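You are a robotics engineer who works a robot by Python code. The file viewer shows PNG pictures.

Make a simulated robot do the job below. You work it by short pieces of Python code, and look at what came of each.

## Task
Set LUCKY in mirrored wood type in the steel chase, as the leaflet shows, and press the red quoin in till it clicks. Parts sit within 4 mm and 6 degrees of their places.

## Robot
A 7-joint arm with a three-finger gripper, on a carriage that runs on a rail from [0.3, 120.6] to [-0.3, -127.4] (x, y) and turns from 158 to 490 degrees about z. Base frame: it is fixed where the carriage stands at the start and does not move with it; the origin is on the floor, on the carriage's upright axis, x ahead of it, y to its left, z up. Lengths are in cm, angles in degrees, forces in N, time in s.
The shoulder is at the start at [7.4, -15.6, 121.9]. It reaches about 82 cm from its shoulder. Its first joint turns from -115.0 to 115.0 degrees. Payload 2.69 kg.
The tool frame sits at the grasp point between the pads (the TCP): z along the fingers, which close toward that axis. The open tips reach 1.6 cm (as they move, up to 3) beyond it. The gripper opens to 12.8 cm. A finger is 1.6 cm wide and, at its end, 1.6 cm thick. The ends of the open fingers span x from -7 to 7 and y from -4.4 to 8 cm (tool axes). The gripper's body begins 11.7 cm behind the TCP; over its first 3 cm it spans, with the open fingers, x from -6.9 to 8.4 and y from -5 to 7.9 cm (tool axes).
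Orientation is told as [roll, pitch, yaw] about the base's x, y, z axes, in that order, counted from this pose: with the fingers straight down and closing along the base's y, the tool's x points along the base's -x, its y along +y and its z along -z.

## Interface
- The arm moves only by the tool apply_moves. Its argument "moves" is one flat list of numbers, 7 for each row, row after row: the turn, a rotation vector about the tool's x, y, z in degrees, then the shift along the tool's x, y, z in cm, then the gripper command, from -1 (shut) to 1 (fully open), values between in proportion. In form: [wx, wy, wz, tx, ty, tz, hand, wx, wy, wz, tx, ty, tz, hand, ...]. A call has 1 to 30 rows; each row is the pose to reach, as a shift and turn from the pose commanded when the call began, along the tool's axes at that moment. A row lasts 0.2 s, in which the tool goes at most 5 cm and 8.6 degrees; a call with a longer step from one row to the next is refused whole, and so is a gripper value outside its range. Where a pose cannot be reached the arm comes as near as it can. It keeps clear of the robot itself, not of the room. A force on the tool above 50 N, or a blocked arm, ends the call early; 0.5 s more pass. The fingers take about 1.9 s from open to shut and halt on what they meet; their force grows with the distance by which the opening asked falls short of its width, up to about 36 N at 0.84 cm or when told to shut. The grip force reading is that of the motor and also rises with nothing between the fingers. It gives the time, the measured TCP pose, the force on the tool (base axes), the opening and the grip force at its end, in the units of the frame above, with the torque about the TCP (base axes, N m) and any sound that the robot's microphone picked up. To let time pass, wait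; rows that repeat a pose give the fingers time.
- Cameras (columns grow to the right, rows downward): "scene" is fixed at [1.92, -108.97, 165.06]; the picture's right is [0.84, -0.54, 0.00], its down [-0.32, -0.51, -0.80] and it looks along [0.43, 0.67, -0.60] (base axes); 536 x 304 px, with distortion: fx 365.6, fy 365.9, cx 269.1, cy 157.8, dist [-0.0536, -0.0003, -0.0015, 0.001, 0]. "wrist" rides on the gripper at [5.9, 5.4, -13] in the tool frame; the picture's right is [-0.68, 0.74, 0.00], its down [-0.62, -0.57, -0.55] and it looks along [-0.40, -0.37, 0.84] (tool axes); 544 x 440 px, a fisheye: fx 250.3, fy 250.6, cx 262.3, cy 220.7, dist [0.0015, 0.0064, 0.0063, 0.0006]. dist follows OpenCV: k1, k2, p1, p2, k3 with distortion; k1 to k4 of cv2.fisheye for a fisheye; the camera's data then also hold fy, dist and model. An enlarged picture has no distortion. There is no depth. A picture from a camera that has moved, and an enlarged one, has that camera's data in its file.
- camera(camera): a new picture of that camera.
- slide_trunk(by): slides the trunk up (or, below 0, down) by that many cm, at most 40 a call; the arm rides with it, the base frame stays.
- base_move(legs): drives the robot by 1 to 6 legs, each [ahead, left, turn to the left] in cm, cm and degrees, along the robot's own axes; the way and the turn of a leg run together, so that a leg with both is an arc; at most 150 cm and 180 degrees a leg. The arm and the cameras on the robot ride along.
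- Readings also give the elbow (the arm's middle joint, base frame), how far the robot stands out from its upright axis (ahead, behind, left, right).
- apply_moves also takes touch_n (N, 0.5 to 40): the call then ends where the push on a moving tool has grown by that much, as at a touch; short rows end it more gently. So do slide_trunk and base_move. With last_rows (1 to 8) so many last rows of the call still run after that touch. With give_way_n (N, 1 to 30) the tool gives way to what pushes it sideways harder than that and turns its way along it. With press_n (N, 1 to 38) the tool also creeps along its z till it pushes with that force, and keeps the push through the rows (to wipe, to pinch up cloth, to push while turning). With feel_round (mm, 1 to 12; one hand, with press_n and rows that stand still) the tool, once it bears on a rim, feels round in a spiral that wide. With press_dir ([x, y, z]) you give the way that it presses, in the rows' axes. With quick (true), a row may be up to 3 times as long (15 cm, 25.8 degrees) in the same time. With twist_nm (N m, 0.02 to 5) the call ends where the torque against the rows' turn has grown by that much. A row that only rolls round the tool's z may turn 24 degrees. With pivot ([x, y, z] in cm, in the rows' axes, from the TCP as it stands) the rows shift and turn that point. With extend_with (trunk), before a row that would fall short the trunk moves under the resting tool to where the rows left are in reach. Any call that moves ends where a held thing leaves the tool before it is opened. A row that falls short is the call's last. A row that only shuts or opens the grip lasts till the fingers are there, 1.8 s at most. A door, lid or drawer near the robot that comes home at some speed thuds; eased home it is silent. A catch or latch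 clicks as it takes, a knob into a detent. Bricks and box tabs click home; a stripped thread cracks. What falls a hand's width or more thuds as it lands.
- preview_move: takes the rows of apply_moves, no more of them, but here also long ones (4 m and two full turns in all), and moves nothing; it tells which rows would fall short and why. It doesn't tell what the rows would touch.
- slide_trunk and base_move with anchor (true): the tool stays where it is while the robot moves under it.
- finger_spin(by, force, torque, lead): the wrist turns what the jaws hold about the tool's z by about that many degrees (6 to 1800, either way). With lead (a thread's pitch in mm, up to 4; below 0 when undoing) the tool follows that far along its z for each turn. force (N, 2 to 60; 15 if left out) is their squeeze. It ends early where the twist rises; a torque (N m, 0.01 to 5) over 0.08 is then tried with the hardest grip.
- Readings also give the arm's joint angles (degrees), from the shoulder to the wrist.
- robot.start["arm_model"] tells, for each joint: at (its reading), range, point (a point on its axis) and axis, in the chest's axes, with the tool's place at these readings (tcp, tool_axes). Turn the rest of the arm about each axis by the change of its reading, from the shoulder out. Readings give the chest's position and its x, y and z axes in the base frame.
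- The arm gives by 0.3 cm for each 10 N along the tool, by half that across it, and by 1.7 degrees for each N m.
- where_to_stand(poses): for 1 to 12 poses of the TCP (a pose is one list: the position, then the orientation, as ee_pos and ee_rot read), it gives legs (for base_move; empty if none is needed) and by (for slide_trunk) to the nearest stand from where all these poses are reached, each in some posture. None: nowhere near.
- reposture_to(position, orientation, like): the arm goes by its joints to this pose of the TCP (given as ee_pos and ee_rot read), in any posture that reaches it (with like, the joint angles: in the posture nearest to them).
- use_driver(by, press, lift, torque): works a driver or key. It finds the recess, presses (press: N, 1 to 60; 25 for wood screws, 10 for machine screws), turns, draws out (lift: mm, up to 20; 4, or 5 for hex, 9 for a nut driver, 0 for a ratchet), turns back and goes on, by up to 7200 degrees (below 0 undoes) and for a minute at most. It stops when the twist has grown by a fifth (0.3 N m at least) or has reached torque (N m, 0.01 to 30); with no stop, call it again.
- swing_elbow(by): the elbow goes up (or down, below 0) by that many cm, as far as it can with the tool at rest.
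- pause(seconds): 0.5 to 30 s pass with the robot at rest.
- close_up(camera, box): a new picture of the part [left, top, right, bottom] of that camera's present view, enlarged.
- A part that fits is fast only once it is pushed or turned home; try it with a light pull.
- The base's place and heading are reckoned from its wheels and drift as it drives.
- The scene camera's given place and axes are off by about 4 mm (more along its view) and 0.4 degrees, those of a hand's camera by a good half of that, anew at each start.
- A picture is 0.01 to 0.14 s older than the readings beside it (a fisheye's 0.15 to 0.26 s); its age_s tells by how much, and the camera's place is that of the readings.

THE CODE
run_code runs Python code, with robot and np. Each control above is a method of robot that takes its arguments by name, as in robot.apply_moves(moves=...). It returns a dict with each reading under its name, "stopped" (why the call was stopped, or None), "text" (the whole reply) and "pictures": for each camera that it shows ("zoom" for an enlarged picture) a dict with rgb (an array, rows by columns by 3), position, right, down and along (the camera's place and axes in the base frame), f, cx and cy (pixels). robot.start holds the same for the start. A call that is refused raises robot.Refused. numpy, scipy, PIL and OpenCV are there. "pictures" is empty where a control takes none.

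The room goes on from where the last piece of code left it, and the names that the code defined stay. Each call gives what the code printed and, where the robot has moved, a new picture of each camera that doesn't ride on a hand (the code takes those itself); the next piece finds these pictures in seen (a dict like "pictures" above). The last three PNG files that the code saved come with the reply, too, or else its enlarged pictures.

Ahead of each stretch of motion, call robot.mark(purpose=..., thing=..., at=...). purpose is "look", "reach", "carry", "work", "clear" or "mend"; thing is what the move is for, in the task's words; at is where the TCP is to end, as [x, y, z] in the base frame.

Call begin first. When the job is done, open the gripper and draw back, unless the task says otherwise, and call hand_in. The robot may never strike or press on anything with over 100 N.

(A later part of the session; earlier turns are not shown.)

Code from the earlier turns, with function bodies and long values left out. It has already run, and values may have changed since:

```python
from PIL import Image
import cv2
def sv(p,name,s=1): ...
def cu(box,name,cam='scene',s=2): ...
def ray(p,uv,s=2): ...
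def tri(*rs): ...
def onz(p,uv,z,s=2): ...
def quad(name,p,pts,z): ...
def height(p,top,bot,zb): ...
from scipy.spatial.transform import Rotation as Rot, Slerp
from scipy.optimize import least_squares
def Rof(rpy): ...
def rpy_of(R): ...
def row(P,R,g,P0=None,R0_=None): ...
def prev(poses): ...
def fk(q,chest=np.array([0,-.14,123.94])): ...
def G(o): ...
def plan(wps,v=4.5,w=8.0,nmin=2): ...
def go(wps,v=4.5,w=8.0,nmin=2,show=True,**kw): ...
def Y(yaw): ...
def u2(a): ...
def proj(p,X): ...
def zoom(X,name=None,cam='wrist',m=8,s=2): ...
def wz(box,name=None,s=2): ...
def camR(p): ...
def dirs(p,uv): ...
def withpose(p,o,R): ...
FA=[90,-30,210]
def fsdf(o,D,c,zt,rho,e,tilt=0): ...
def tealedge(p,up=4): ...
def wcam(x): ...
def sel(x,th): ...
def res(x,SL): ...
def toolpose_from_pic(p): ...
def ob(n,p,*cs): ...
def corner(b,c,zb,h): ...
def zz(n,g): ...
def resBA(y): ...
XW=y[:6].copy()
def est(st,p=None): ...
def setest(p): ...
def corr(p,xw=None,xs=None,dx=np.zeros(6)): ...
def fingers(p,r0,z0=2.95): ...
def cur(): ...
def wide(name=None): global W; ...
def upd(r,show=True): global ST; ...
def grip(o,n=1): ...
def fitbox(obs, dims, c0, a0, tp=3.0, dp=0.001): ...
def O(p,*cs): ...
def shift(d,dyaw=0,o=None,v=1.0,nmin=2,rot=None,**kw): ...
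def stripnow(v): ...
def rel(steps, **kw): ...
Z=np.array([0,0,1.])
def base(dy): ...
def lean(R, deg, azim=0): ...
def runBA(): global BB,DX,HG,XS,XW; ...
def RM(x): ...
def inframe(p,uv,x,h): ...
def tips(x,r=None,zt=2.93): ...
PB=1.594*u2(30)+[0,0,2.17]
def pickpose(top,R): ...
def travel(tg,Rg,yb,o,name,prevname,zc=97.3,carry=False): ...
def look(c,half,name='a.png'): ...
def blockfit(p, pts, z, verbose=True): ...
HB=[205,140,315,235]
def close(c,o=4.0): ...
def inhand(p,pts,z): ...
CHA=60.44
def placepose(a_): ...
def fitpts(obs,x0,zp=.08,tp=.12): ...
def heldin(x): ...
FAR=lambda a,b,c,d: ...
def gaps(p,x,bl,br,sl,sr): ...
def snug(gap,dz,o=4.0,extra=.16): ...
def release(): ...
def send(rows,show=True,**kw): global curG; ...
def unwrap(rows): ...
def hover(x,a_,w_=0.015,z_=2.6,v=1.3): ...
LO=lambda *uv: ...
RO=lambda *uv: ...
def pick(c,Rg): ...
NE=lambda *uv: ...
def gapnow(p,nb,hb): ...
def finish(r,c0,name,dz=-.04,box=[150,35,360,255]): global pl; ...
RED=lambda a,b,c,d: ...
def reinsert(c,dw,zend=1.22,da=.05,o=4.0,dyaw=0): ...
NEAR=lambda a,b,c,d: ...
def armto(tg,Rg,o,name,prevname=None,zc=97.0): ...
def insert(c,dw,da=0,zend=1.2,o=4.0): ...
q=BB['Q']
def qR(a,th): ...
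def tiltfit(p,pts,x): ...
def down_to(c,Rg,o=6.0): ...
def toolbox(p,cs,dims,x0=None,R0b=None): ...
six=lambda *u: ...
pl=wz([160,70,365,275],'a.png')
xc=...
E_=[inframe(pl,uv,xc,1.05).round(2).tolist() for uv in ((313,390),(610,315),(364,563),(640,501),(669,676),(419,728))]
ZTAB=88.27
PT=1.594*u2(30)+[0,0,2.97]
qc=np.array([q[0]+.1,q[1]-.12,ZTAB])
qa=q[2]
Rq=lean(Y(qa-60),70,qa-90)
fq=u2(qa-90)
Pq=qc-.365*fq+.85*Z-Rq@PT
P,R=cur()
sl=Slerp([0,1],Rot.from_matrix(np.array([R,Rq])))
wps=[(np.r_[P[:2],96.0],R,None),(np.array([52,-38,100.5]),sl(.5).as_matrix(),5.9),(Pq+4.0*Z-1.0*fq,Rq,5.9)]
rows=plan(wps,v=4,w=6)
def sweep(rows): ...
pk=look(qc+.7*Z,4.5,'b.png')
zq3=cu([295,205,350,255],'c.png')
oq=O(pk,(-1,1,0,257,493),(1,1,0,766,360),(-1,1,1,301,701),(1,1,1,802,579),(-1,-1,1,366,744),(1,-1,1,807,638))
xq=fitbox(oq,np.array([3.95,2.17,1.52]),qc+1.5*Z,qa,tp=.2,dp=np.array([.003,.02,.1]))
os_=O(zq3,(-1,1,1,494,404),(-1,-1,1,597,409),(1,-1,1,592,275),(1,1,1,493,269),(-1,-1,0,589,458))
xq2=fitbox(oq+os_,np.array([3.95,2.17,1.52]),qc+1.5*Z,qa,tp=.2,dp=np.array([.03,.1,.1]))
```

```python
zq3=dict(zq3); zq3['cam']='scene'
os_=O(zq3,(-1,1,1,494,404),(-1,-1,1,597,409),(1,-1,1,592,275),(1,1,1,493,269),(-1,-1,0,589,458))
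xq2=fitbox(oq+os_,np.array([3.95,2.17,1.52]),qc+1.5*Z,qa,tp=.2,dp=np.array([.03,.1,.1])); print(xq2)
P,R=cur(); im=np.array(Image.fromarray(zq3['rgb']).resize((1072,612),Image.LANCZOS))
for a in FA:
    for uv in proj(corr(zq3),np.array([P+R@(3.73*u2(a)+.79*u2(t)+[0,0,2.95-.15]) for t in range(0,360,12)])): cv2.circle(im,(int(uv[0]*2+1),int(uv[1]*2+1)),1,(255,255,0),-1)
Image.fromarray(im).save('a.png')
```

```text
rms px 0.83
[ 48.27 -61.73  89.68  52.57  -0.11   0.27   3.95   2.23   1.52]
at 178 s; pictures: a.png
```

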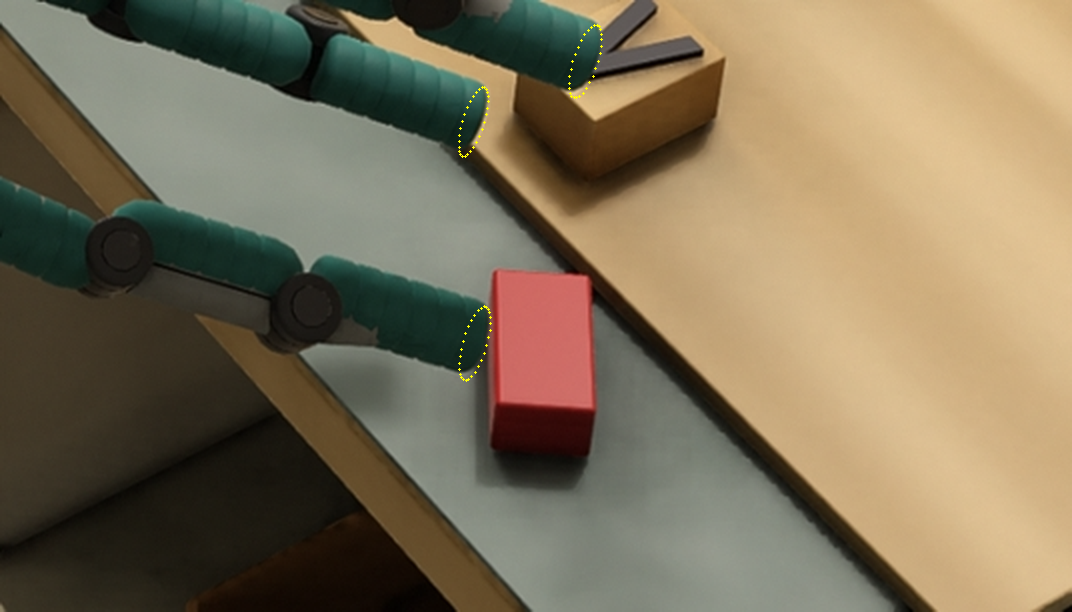

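```python
qa=52.7; fq=u2(qa-90); Rq=lean(Y(qa-60),70,qa-90); qc=np.r_[xq2[:2],88.16]+.08*fq
Pq=qc-.35*fq+.87*Z-Rq@PT
go([(Pq+2.0*Z,Rq,5.9),(Pq+.55*Z,Rq,5.9)],v=1.3)
P,R=cur(); print('PT rel',[(P+R@PT-qc)@e for e in (fq,u2(qa),Z)])
h=wz(HB,'a.png'); zq4=dict(cu([300,215,345,250],'b.png')); zq4['cam']='scene'
```

```text
time_s: 179.5 | ee_pos: [46.32, -60.22, 91.81] | ee_rot: [-53.6, -54.4, 22.0] | ft_force: [-0.2, 0.2, 0.7] | moment: [0.03, -0.01, -0.03] | opening: 5.86 | gripper_force: 0.1 | joint angles: [69.4, -114.2, 86.0, 125.4, -132.9, 90.7, 155.5] | joints allow a turn about the tool's z of: [30.0, -350.0] | robot x, y, heading: [-0.12, -44.57, 1.8] | chest position: [-0.13, -44.56, 124.73]
  EST [ 46.35 -60.25  91.83] [-53.61 -54.39  22.09]
PT rel [np.float64(-0.27549951384465987), np.float64(0.03094819903100578), np.float64(1.150980597185125)]
at 179 s; pictures: scene, a.png, b.png
```

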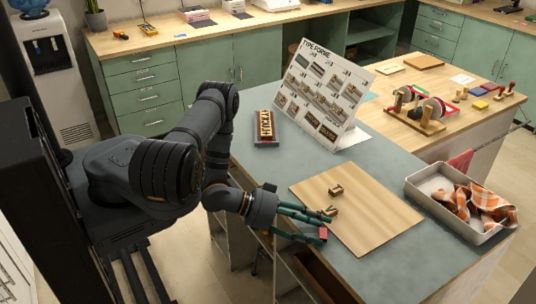

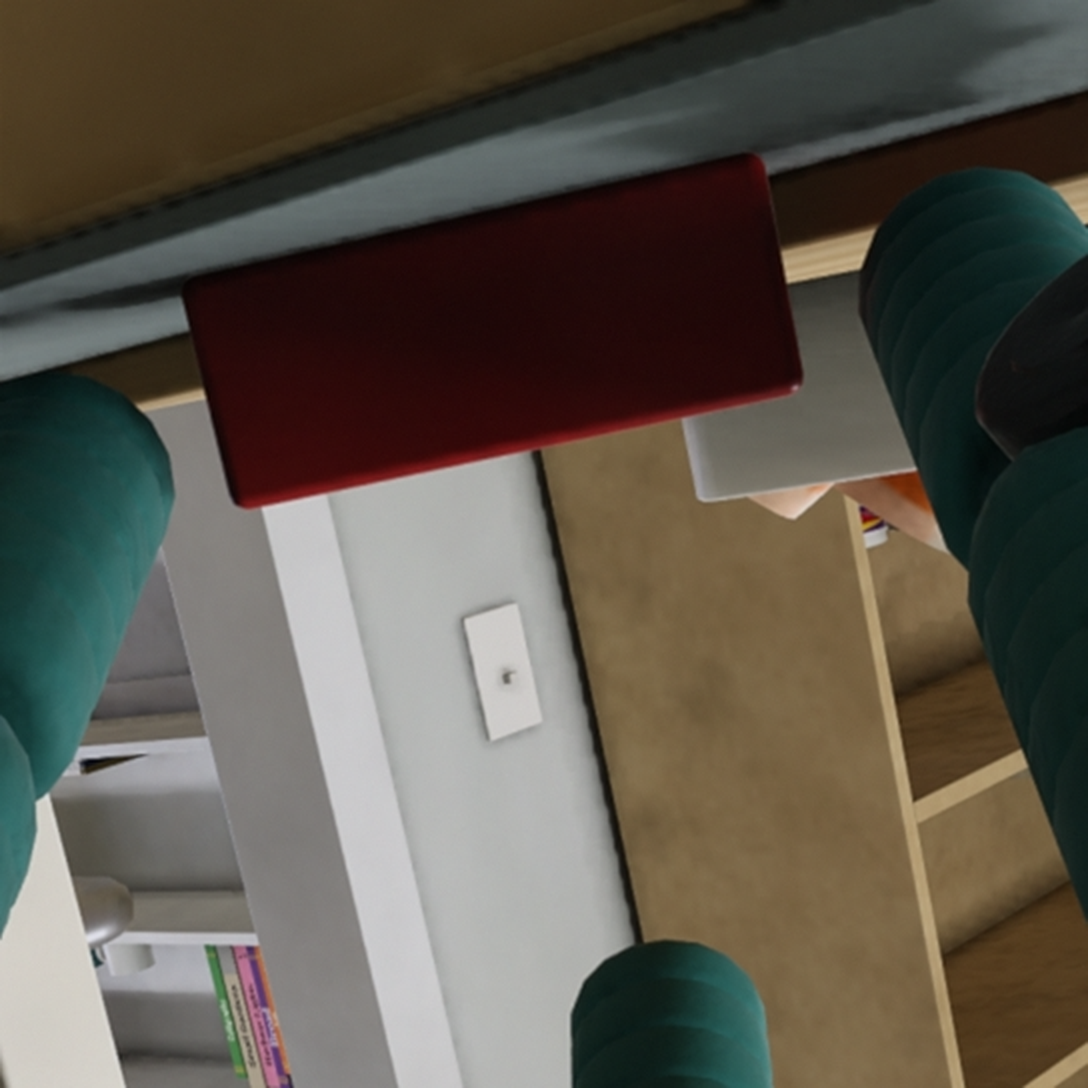

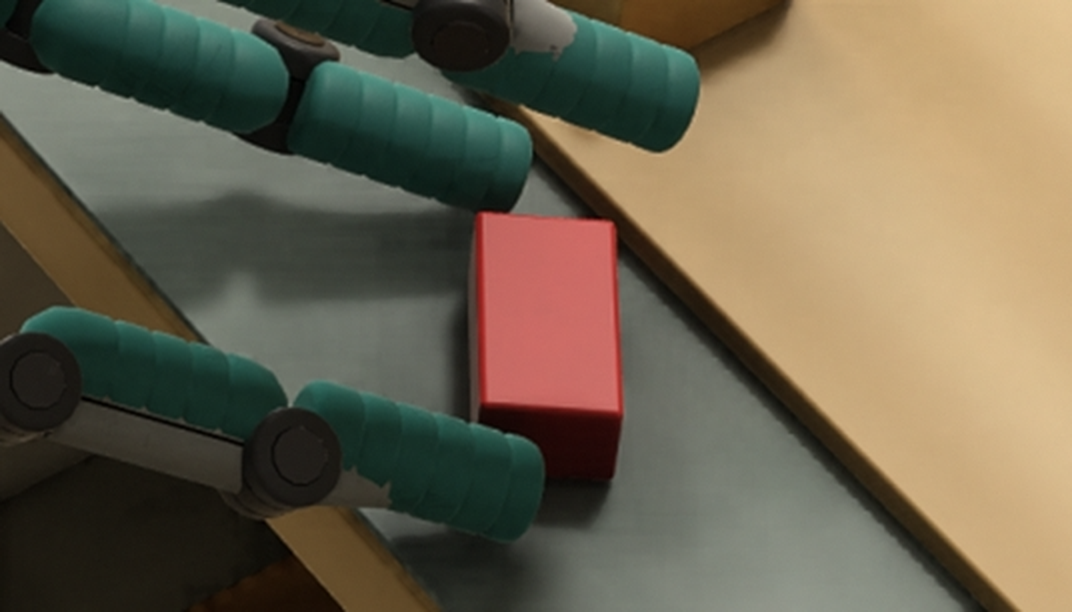

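```python
P,R=cur()
xq3=fitbox(O(h,(-1,1,0,179,280),(1,1,0,763,149),(-1,1,1,235,511),(1,1,1,805,392)),np.array([3.955,2.2,1.54]),qc+1.5*Z,qa,tp=.2,dp=np.array([.003,.02,.1])); print(xq3)
print('PT rel',[round(float((P+R@PT-xq3[:3]+xq3[8]*Z)@e),2) for e in (fq,u2(qa),Z)])
# fingertips in the scene picture: fit a common shift
q4=corr(zq4); E=tealedge(zq4); D=dirs(zq4,E)@camR(q4).T@R
def rs(d,sel=None):
    o=R.T@(q4['position']-P-d[0]*fq-d[1]*u2(qa)); S_=np.array([fsdf(o,D,3.73*u2(a),2.95,.79,.29) for a in FA]); i=abs(S_[:,0]).argmin(0); s=S_[i,0,np.arange(len(D))]; z=S_[i,1,np.arange(len(D))]
    return ((abs(s)<.35)&(z>1.2)) if sel is None else s[sel]/.03
ok=rs(np.zeros(2)); f_=least_squares(rs,[.01,.01],args=(ok,),loss='soft_l1',diff_step=1e-2); print(f_.x,ok.sum(),np.std(f_.fun)*.03)
L_=np.mean([onz(q4,uv,88.265+1.53) for uv in ((476,210),(480,403))],0); print('overlap',(P+f_.x[0]*fq+R@PT-L_)@fq)
```

```text
rms px 0.36
[ 48.31 -61.67  89.59  54.61   0.01  -0.07   3.95   2.2    1.57]
PT rel [-0.19, -0.05, 1.29]
[-0.02  0.13] 87 0.017540811968417225
overlap 0.8646146066188376
at 179 s; pictures: none, as the robot has not moved
```

```python
d=-.11*fq-.32*Z
rel([(d*.5,5.3),(d,5.2),(d,3.8)])
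P,R=cur(); print('PT rel',[round(float((P+R@PT-xq3[:3]+xq3[8]*Z)@e),2) for e in (fq,u2(qa),Z)])
h=wz(HB,'a.png'); zq5=dict(cu([300,215,345,250],'b.png')); zq5['cam']='scene'
```

```text
time_s: 180.8 | ee_pos: [46.25, -60.16, 91.51] | ee_rot: [-53.6, -54.4, 22.0] | ft_force: [-1.6, -0.4, -0.8] | moment: [0.0, 0.03, -0.02] | opening: 4.81 | gripper_force: 32.0 | joint angles: [69.2, -114.4, 86.6, 124.7, -132.4, 90.4, 155.6] | joints allow a turn about the tool's z of: [30.0, -350.0] | robot x, y, heading: [-0.12, -44.57, 1.8] | chest position: [-0.15, -44.56, 124.73]
  EST [ 46.28 -60.17  91.52] [-53.64 -54.45  22.12]
PT rel [-0.29, -0.03, 0.97]
at 181 s; pictures: scene, a.png, b.png
```

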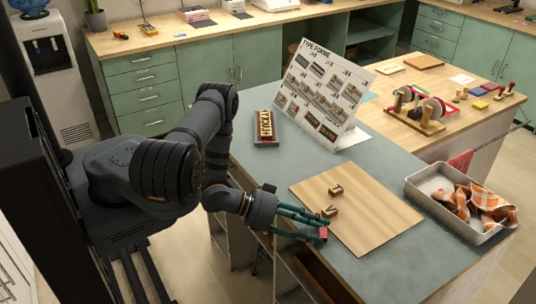

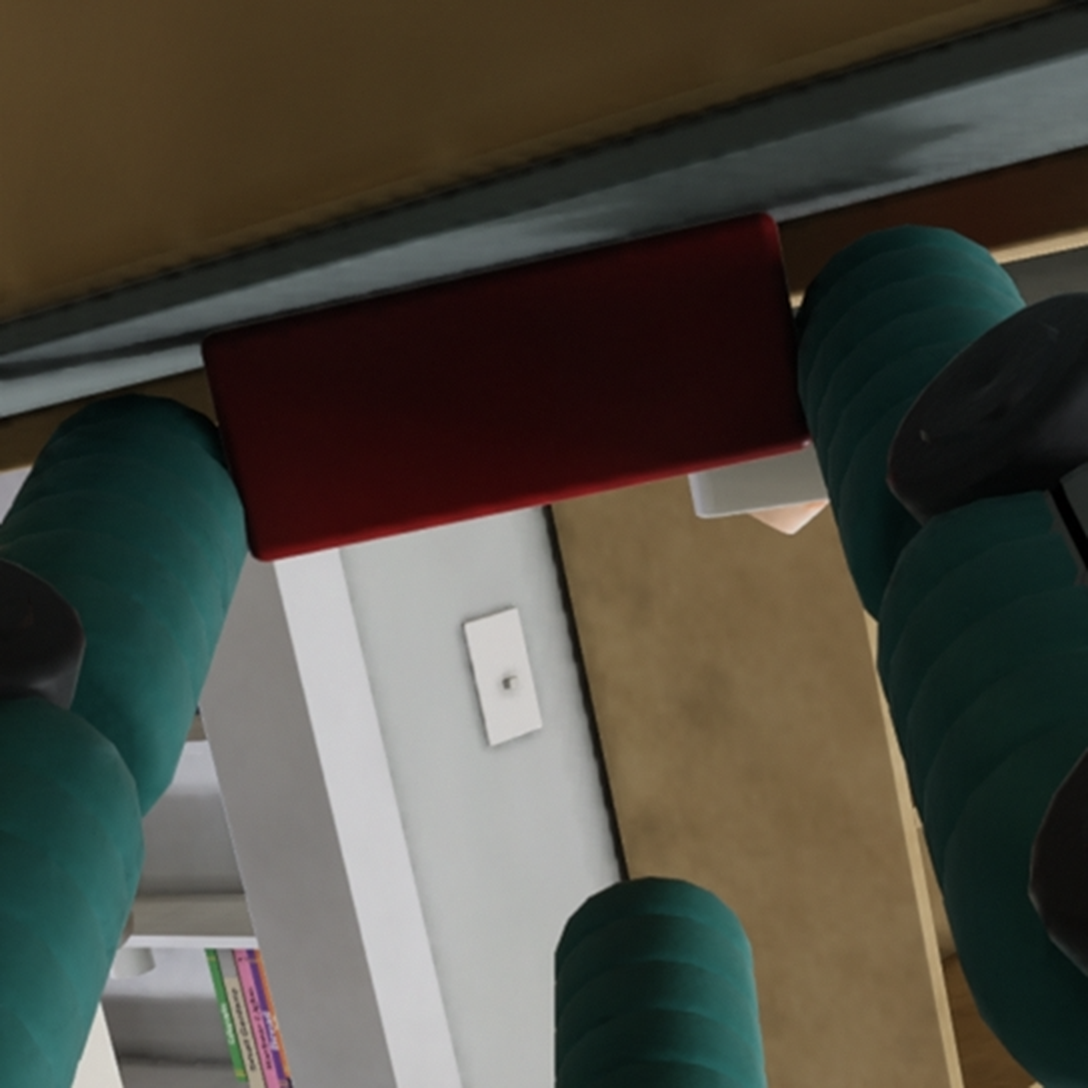

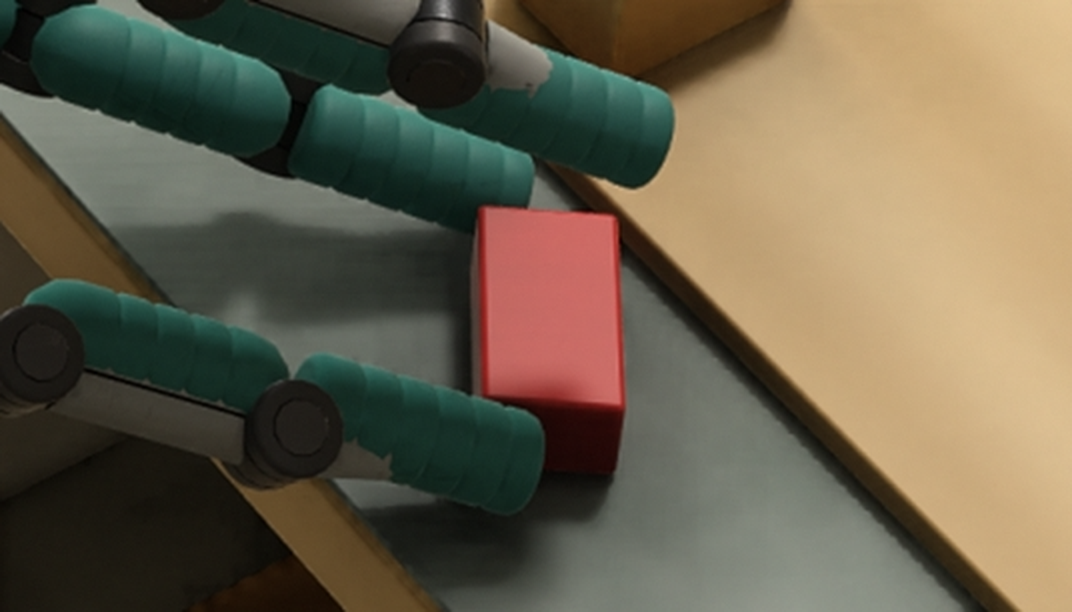

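```python
P,R=cur(); Rqb=R.T@np.c_[u2(qa),-Z,-fq]
o_,Rc_=wcam(XW); q_=withpose(h,o_,Rc_)
cs=[(-1,1,199,342),(1,1,776,209),(1,-1,815,446),(-1,-1,254,565)]
f_=least_squares(lambda x:np.concatenate([proj(q_,x[:3]+Rqb@[c[0]*3.955/2,c[1]*x[3]/2,0])[0]-((np.array(c[2:])+.5)/2-.5) for c in cs]),np.r_[PB,1.55]); print(f_.x,f_.fun,'PT in quoin',Rqb.T@(PT-f_.x[:3]))
HELD=(f_.x[:3],Rqb); QT=f_.x[3]
Rp=RM(xc)@Rot.from_euler('z',-90,degrees=True).as_matrix()@Rqb.T
def qpose(a_,z_): return xc[:3]+RM(xc)@[a_,0,z_]-Rp@HELD[0]
sl=Slerp([0,1],Rot.from_matrix(np.array([R,Rp])))
wps=[(P+4.0*Z,R),(np.array([51,-39,100.0]),sl(.5).as_matrix()),(qpose(-9.5,4.6),Rp)]
rows=plan(wps,v=4,w=6); ext=rows+[row(qpose(-9.5,1.0),Rp,0,P,R)]
print(len(rows),robot.preview_move(moves=[float(x) for r_ in ext for x in r_])['text']); sweep(ext[::3]+ext[-1:])
```

```text
[1.68 1.   2.34 1.55] [ 0.15 -1.43 -0.92  1.51  1.3   0.15 -0.53 -0.28] PT in quoin [-0.02 -0.12 -0.72]
21 every row is in reach
[ 46.28 -60.17  93.8 ] tips z [91.02 91.02 96.3 ] cam [ 35.01 -48.7   88.2 ] wrist [ 25.28 -44.37 103.45]
[ 46.8  -57.68  97.72] tips z [95.07 94.21 99.46] cam [ 37.18 -43.83  95.3 ] wrist [ 28.62 -41.58 111.66]
[ 48.46 -49.93  99.35] tips z [96.86 95.24 99.94] cam [ 41.48 -34.53 101.33] wrist [ 33.97 -35.32 118.33]
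[ 50.47 -41.14  99.97] tips z [97.64 95.65 99.3 ] cam [ 46.5  -25.87 106.39] wrist [ 39.47 -29.9  123.14]
[ 52.26 -34.28  99.82] tips z [97.61 95.72 97.9 ] cam [ 51.35 -20.84 110.25] wrist [ 44.2  -27.95 125.88]
[ 54.18 -27.69  98.93] tips z [96.8  95.43 95.92] cam [ 56.06 -17.57 112.5 ] wrist [ 48.2  -27.29 126.28]
[ 56.24 -21.18  97.21] tips z [95.11 94.64 93.37] cam [ 60.35 -15.53 112.74] wrist [ 51.26 -27.11 124.12]
[ 57.08 -18.71  92.71] tips z [90.61 90.57 88.65] cam [ 61.83 -14.98 108.63] wrist [ 52.16 -27.03 118.99]
[ 57.08 -18.71  92.71] tips z [90.61 90.57 88.65] cam [ 61.83 -14.98 108.63] wrist [ 52.16 -27.03 118.99]
at 181 s; pictures: scene
```

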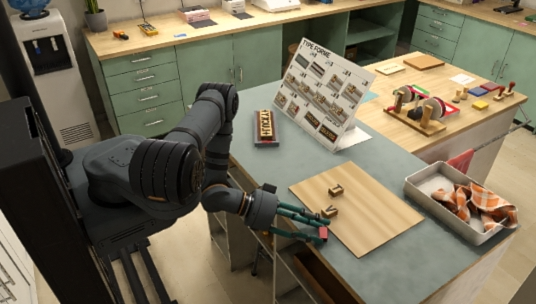

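```python
robot.mark(purpose='carry',thing='red quoin',at=[float(v) for v in qpose(-9.55,1.3)])
send(rows); heldin(xc)
pl=wz([165,75,360,260],'a.png'); zs_=cu([235,115,295,151],'b.png')
```

```text
time_s: 185.4 | ee_pos: [57.18, -18.75, 96.5] | ee_rot: [10.9, 17.2, -88.1] | ft_force: [-0.5, 0.3, 0.0] | moment: [-0.02, 0.01, 0.0] | opening: 4.81 | gripper_force: 31.9 | joint angles: [37.2, -73.2, 53.9, 87.4, 14.5, 24.1, 103.4] | joints allow a turn about the tool's z of: [130.0, -280.0] | robot x, y, heading: [-0.12, -44.58, 1.8] | chest position: [-0.16, -44.58, 124.73]
  EST [ 57.25 -18.89  96.56] [ 10.91  17.25 -88.  ]
held top centre [-9.57 -0.25  4.85] rot [-0.14 -0.12 -0.05]
at 185 s; pictures: scene, a.png, b.png
```

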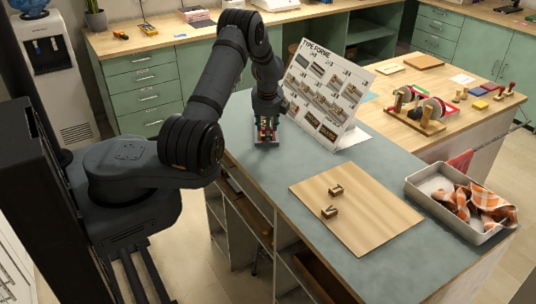

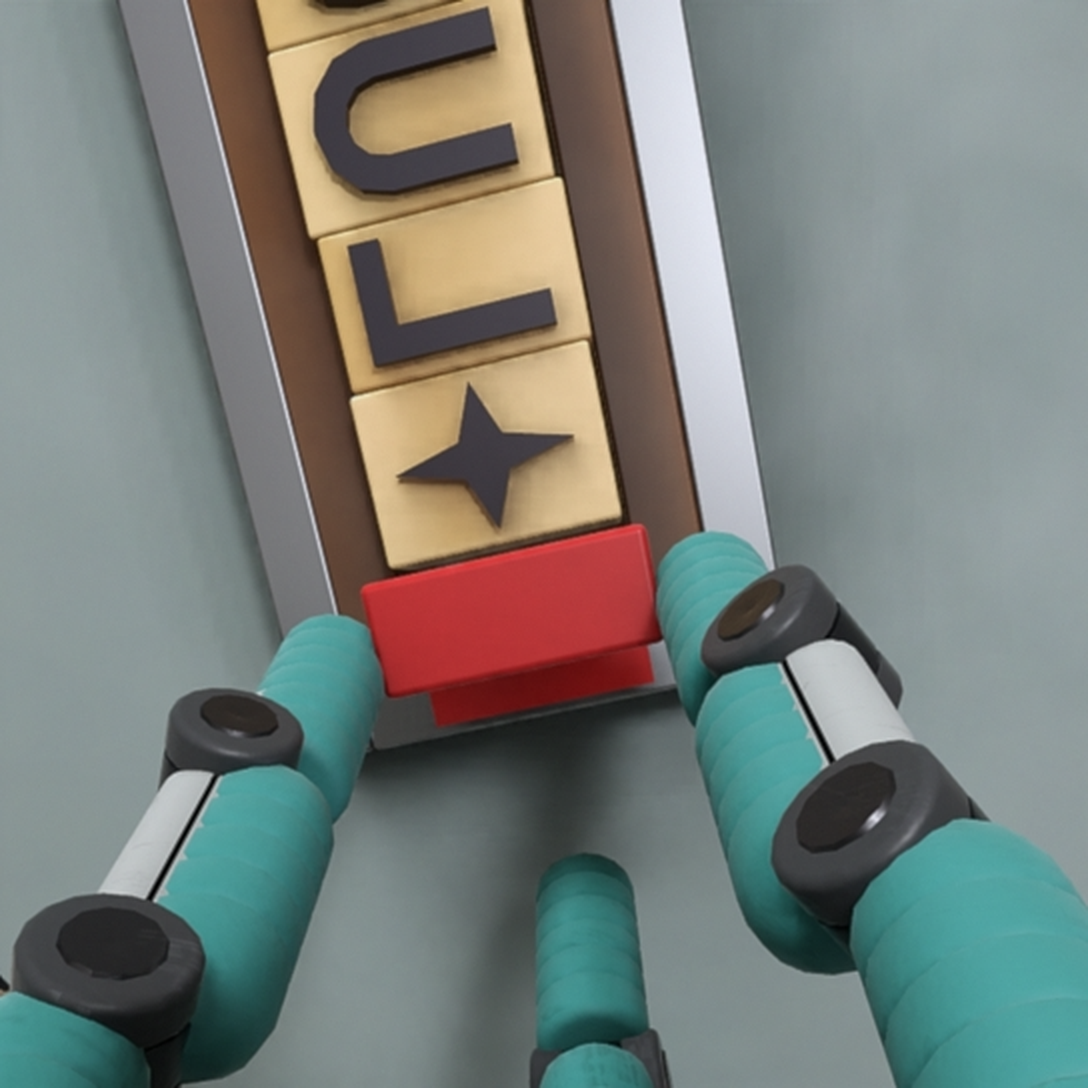

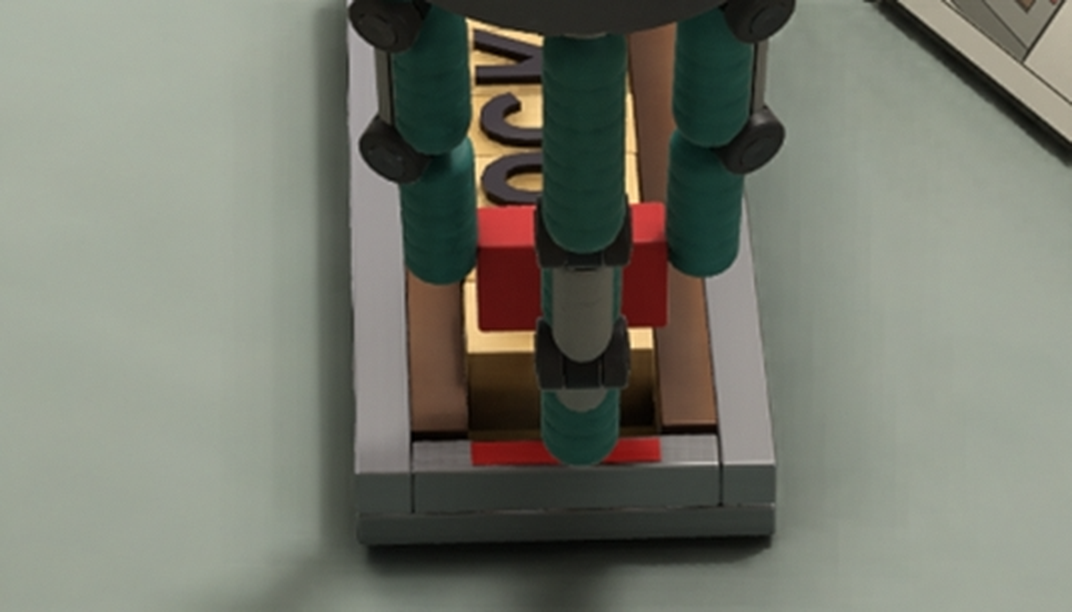

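```python
xc=fitpts(O(pl,*NE((391,571),(623,517)),*LO((119,0),(284,637)),*RO((682,0),(777,568)),(-11.53,3.22,0,375,751),(-11.40,1.97,.02,437,728),(-11.40,-2.02,.02,655,681)),np.r_[xc[:2],90.2,CHA])
ea=u2(xc[3]); ew=u2(xc[3]+90)
c,rv=heldin(xc); d=(-9.5-c[0])*ea+(0-c[1])*ew; D=c[2]-2.78
rel([(d*.6-.3*Z,3.8),(d-.8*Z,3.8),(d-1.25*Z,3.8),(d-(D-.45)*Z,3.8),(d-(D-.15)*Z,3.8),(d-D*Z,3.8)],touch_n=2.5); heldin(xc)
pl=wz([175,95,350,260],'a.png'); zs_=cu([240,118,290,148],'b.png')
```

```text
res px [-1.9 -0.9  0.5 -0.8 -0.4 -1.1  0.2 -0.3  1.3  1.   0.7  2.2] 
  chase [63.15 -8.12 90.21 60.38 -0.   -0.03]
held top centre [-9.64 -0.24  4.84] rot [-0.16 -0.11 -0.05]
time_s: 187.0 | ee_pos: [57.18, -18.7, 94.17] | ee_rot: [10.9, 17.2, -88.1] | ft_force: [0.2, -0.1, 0.1] | moment: [0.0, -0.02, 0.04] | opening: 4.81 | gripper_force: 30.8 | joint angles: [37.7, -74.0, 57.3, 86.2, 17.1, 21.6, 102.2] | joints allow a turn about the tool's z of: [140.0, -280.0] | robot x, y, heading: [-0.12, -44.57, 1.8] | chest position: [-0.15, -44.57, 124.73]
  EST [ 57.15 -18.76  94.33] [ 10.91  17.24 -88.01]
held top centre [-9.58 -0.09  2.61] rot [-0.16 -0.11 -0.06]
at 187 s; pictures: scene, a.png, b.png
```

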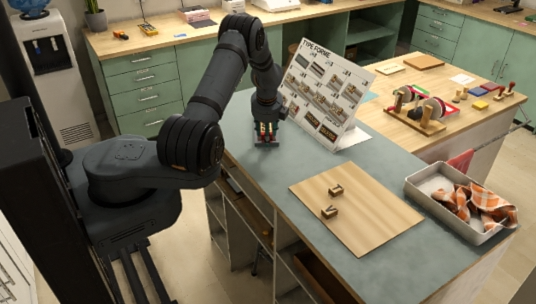

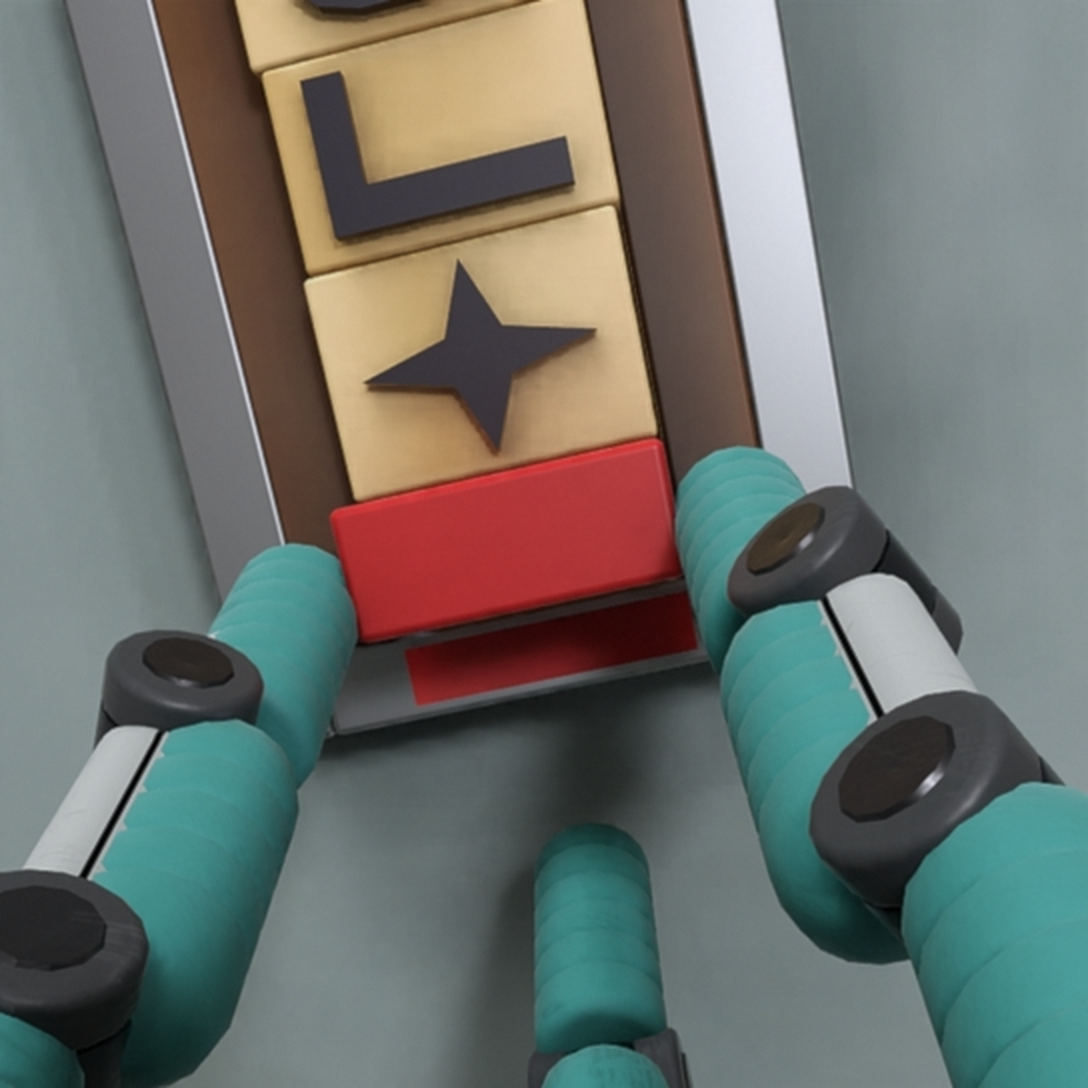

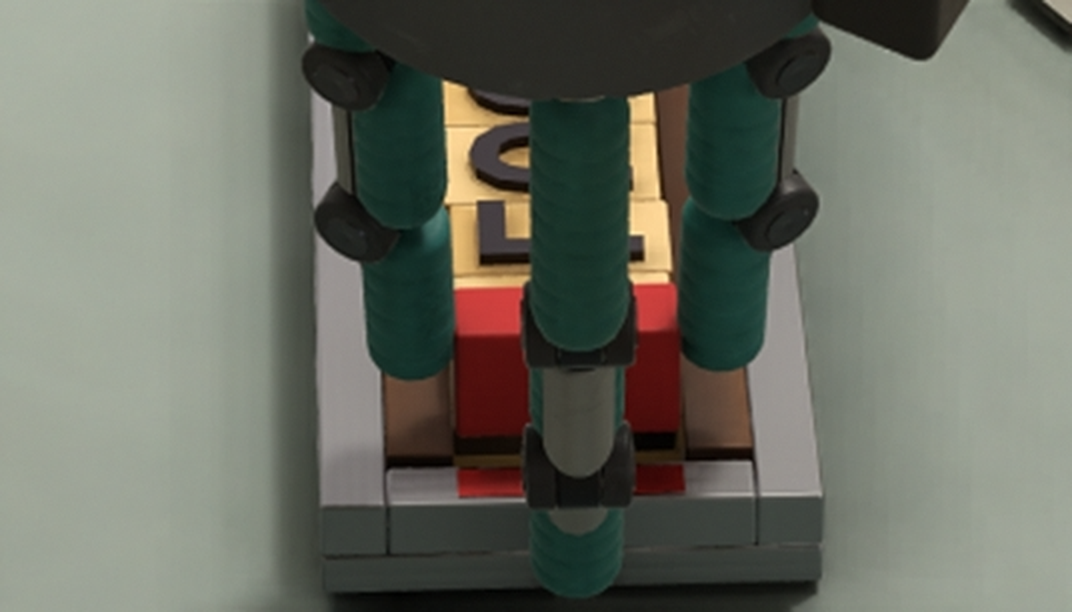

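```python
xc=fitpts(O(pl,(-5.72,None,1.05,302,280),(-5.71,None,1.05,617,203),*LO((66,0),(221,603)),*RO((777,0),(855,489)),(-11.53,3.22,0,330,738),(-10.58,1.97,.02,404,650),(-11.40,1.97,.02,418,706),(-11.40,-2.02,.02,699,649)),np.r_[xc[:2],90.2,CHA])
c,rv=heldin(xc); print([inframe(pl,uv,xc,c[2]).round(2).tolist() for uv in ((329,510),(664,434),(362,646))]); print(tips(xc))
zs_=dict(zs_); zs_['cam']='scene'
xs_=fitpts(O(zs_,*NEAR((322,507),(388,505),(758,496),(823,494)),*RED((458,468),(684,463),(685,491),(459,497))),np.r_[xc[:2],90.17,CHA],zp=.02)
print('scene a at z',[(z_,inframe(zs_,(490,333),xs_,z_).round(2).tolist(),inframe(zs_,(490,437),xs_,z_-2.2).round(2).tolist()) for z_ in (2.5,2.6,2.7)])
```

```text
res px [-1.6 -1.   0.2 -0.8 -0.1 -1.3  2.6 -2.   0.6  0.5  0.1  1.2  0.1  1.7] 
  chase [63.19 -8.32 90.11 60.09 -0.   -0.03]
held top centre [-9.42  0.    2.71] rot [-0.17 -0.12  0.23]
[[-8.62, 1.98, 2.71], [-8.59, -2.0, 2.71], [-10.24, 1.96, 2.71]]
[[ -9.53  -2.76   2.06]
 [ -9.55   2.8    2.01]
 [-14.05  -0.01   0.37]]
  res px [-0.1 -0.5  0.3 -0.4 -1.5 -0.6 -0.8 -0.4  0.2  1.4  0.   1.   0.7  0.2  0.3  0.1] 
  chase [63.09 -8.07 90.17 60.54 -0.   -0.  ]
scene a at z [(2.5, [-9.95, 1.36, 2.5], [-9.96, 1.39, 0.3]), (2.6, [-10.11, 1.37, 2.6], [-10.1, 1.39, 0.4]), (2.7, [-10.26, 1.37, 2.7], [-10.25, 1.4, 0.5])]
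at 187 s; pictures: none, as the robot has not moved
```

```python
r=rel([(-s*Z,3.8) for s in (.1,.25,.45,.65,.85,1.05,1.2,1.32,1.44,1.55)],touch_n=3); c,rv=heldin(xc); print(tips(xc))
pl=wz([175,95,350,260],'a.png'); zs_=cu([240,120,290,150],'b.png')
```

```text
time_s: 188.6 | ee_pos: [56.96, -18.52, 93.81] | ee_rot: [10.9, 17.2, -88.0] | ft_force: [0.4, -0.9, 0.3] | moment: [0.03, -0.03, -0.04] | opening: 4.81 | gripper_force: 31.2 | joint angles: [37.6, -74.1, 58.1, 86.0, 17.7, 21.0, 102.0] | joints allow a turn about the tool's z of: [150.0, -280.0] | robot x, y, heading: [-0.12, -44.57, 1.8] | chest position: [-0.15, -44.57, 124.73] | stopped in row 6: the force on the tool changed by as much as was asked; the commanded pose now lies on the row's line, as far along as the tool got
  EST [ 57.01 -18.63  93.82] [ 10.92  17.21 -87.94]
held top centre [-9.37  0.18  2.2 ] rot [-0.19 -0.09  0.3 ]
[[ -9.48  -2.57   1.55]
 [ -9.5    2.98   1.5 ]
 [-14.     0.17  -0.14]]
at 189 s; pictures: scene, a.png, b.png
```

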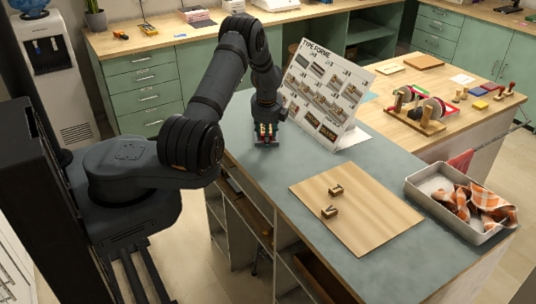

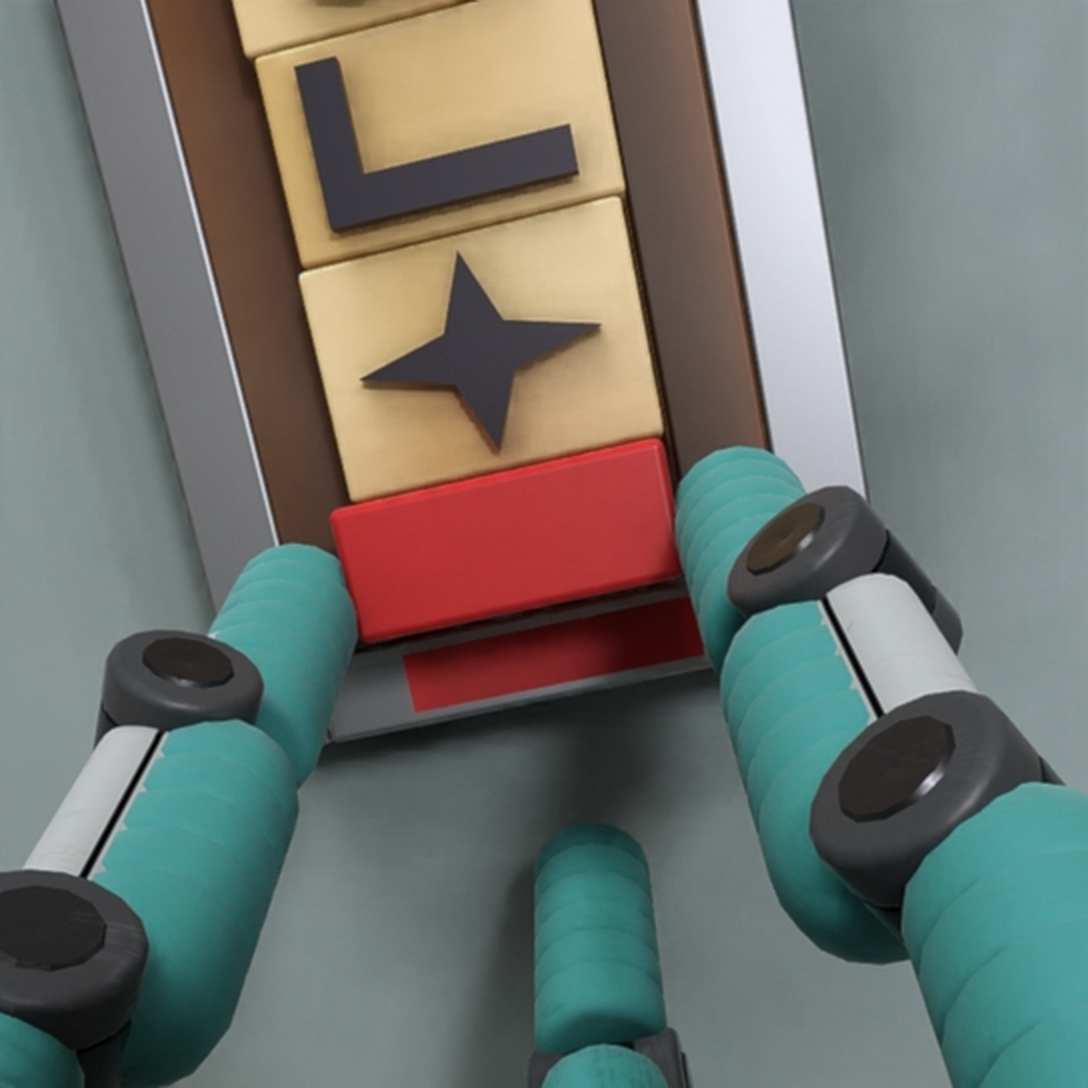

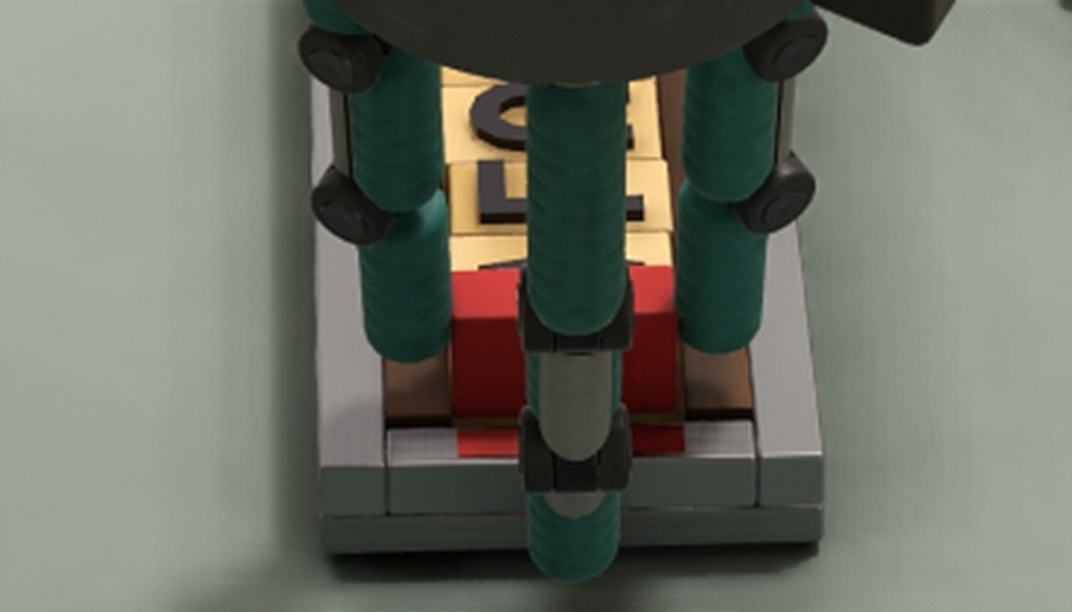

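```python
xc=fitpts(O(pl,(-5.72,None,1.05,297,273),(-5.71,None,1.05,622,194),*LO((57,0),(215,616)),*RO((789,0),(869,501)),(-11.53,3.22,0,327,745),(-10.58,1.97,.02,402,656),(-11.40,1.97,.02,416,713),(-11.40,-2.02,.02,706,654)),np.r_[xc[:2],90.2,CHA])
c,rv=heldin(xc); print([inframe(pl,uv,xc,c[2]).round(2).tolist() for uv in ((329,510),(664,434),(362,646))]); print('cam',RM(xc).T@(corr(pl)['position']-xc[:3]))
zs_=dict(zs_); zs_['cam']='scene'
xs_=fitpts(O(zs_,*NEAR((322,466),(388,465),(759,456),(824,454))),np.r_[xc[:2],90.17,CHA],zp=.02)
print('scene a at z',[(z_,inframe(zs_,(490,318),xs_,z_).round(2).tolist(),inframe(zs_,(490,419),xs_,z_-2.2).round(2).tolist()) for z_ in (2.1,2.2,2.3,2.4)])
zz1=cu([252,130,278,146],'a.png'); zz2=wz([225,150,305,225],'b.png')
```

```text
res px [-1.2 -0.8  0.  -0.4  0.  -1.6  2.1 -1.6  0.5  0.3  0.2  1.3 -0.1  2.2] 
  chase [63.08 -8.24 90.15 60.15 -0.   -0.02]
held top centre [-9.39  0.06  2.16] rot [-0.2  -0.1   0.24]
[[-8.59, 2.04, 2.16], [-8.55, -1.94, 2.16], [-10.21, 2.02, 2.16]]
cam [-9.31 -1.47 18.3 ]
  res px [ 0.3  0.1  0.7 -0.2 -1.  -0.1 -0.2  0.1] 
  chase [63.12 -8.14 90.17 60.36 -0.    0.01]
scene a at z [(2.1, [-10.14, 1.4, 2.1], [-10.05, 1.42, -0.1]), (2.2, [-10.29, 1.4, 2.2], [-10.19, 1.42, 0.0]), (2.3, [-10.44, 1.4, 2.3], [-10.34, 1.43, 0.1]), (2.4, [-10.59, 1.41, 2.4], [-10.48, 1.43, 0.2])]
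at 189 s; pictures: a.png, b.png
```

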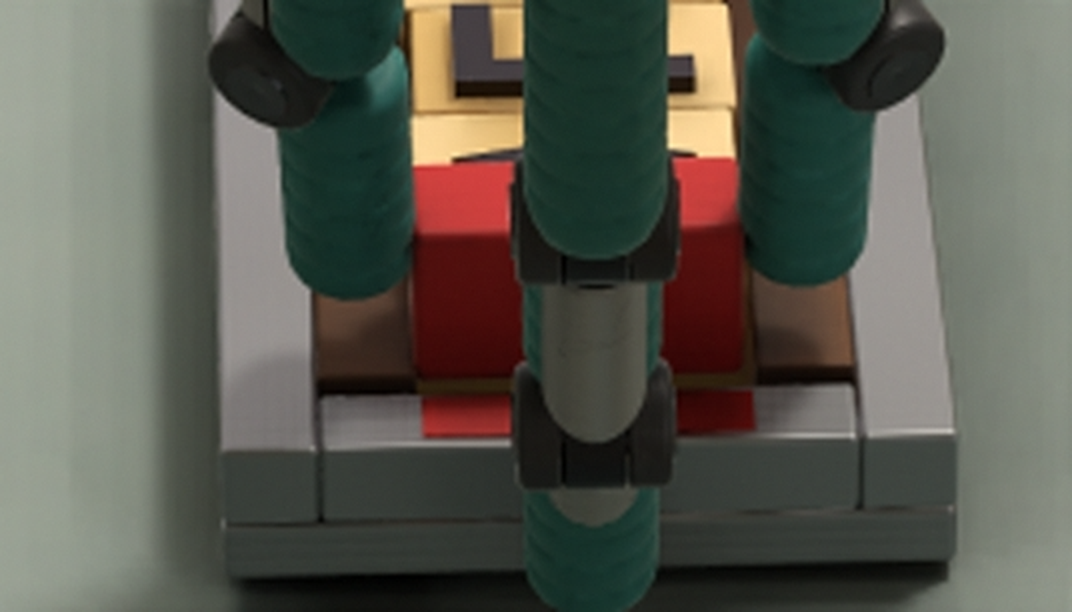

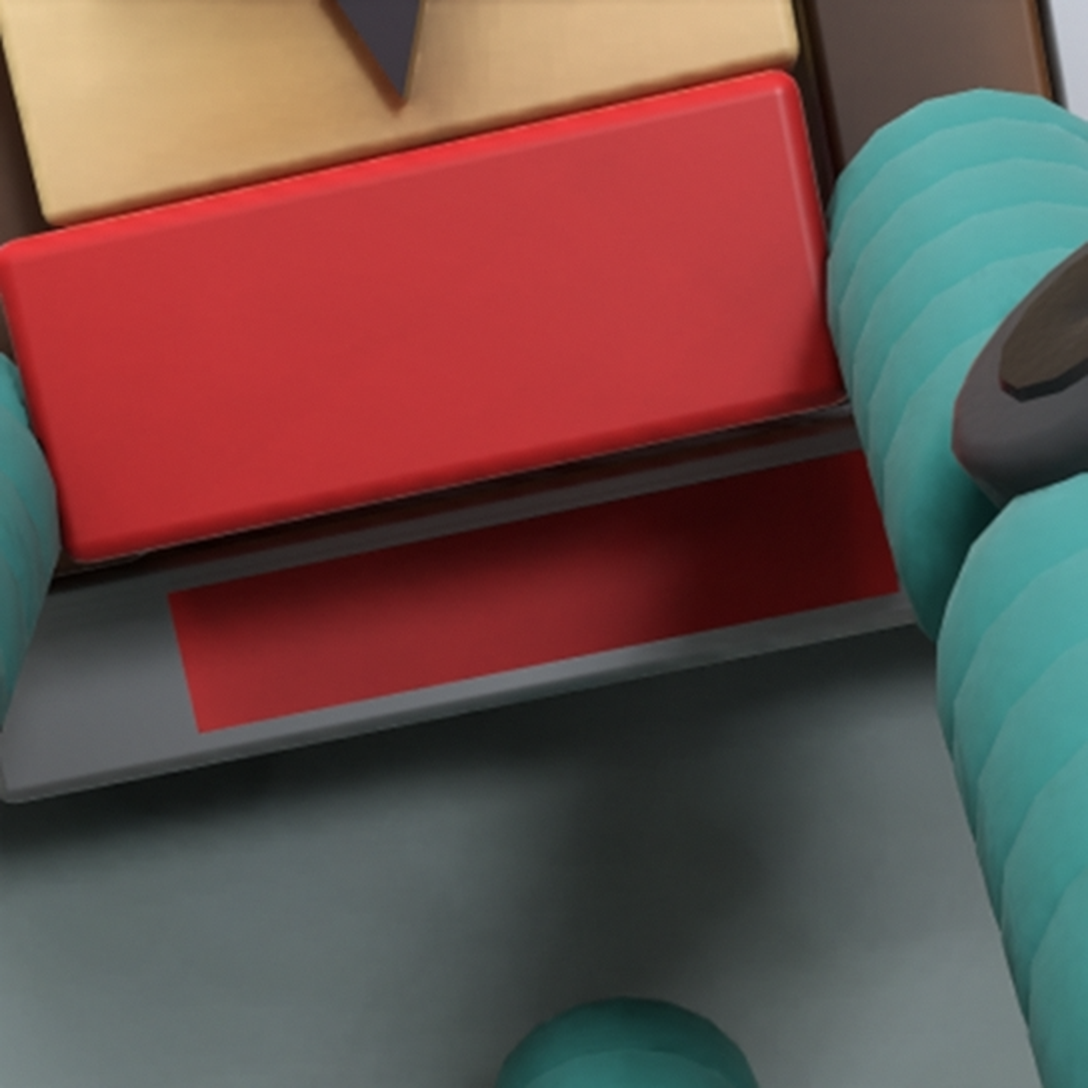

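```python
ea=u2(60.35); ew=u2(150.35); d=-.11*ew-.08*ea
r=rel([(d*.7+.05*Z,3.8),(d+.05*Z,3.8)]+[(d-s*Z,3.8) for s in (.08,.25,.45,.62,.76,.88,1.0,1.1)],touch_n=3); c,rv=heldin(xc); print(tips(xc))
pl=wz([175,95,350,260],'a.png'); zz1=cu([252,130,278,146],'b.png')
```

```text
time_s: 190.8 | ee_pos: [57.26, -18.56, 92.88] | ee_rot: [10.8, 17.2, -88.0] | ft_force: [-1.0, -1.8, 0.0] | moment: [-0.03, 0.04, 0.0] | opening: 4.81 | gripper_force: 31.7 | joint angles: [37.7, -74.1, 59.6, 85.3, 18.7, 20.4, 101.2] | joints allow a turn about the tool's z of: [150.0, -280.0] | robot x, y, heading: [-0.12, -44.58, 1.8] | chest position: [-0.15, -44.58, 124.73]
  EST [ 57.1  -18.69  92.93] [ 10.75  17.14 -88.01]
held top centre [-9.4  -0.04  1.27] rot [-0.09  0.04  0.22]
[[ -9.52  -2.8    0.61]
 [ -9.53   2.75   0.57]
 [-14.04  -0.05  -1.06]]
at 191 s; pictures: scene, a.png, b.png
```

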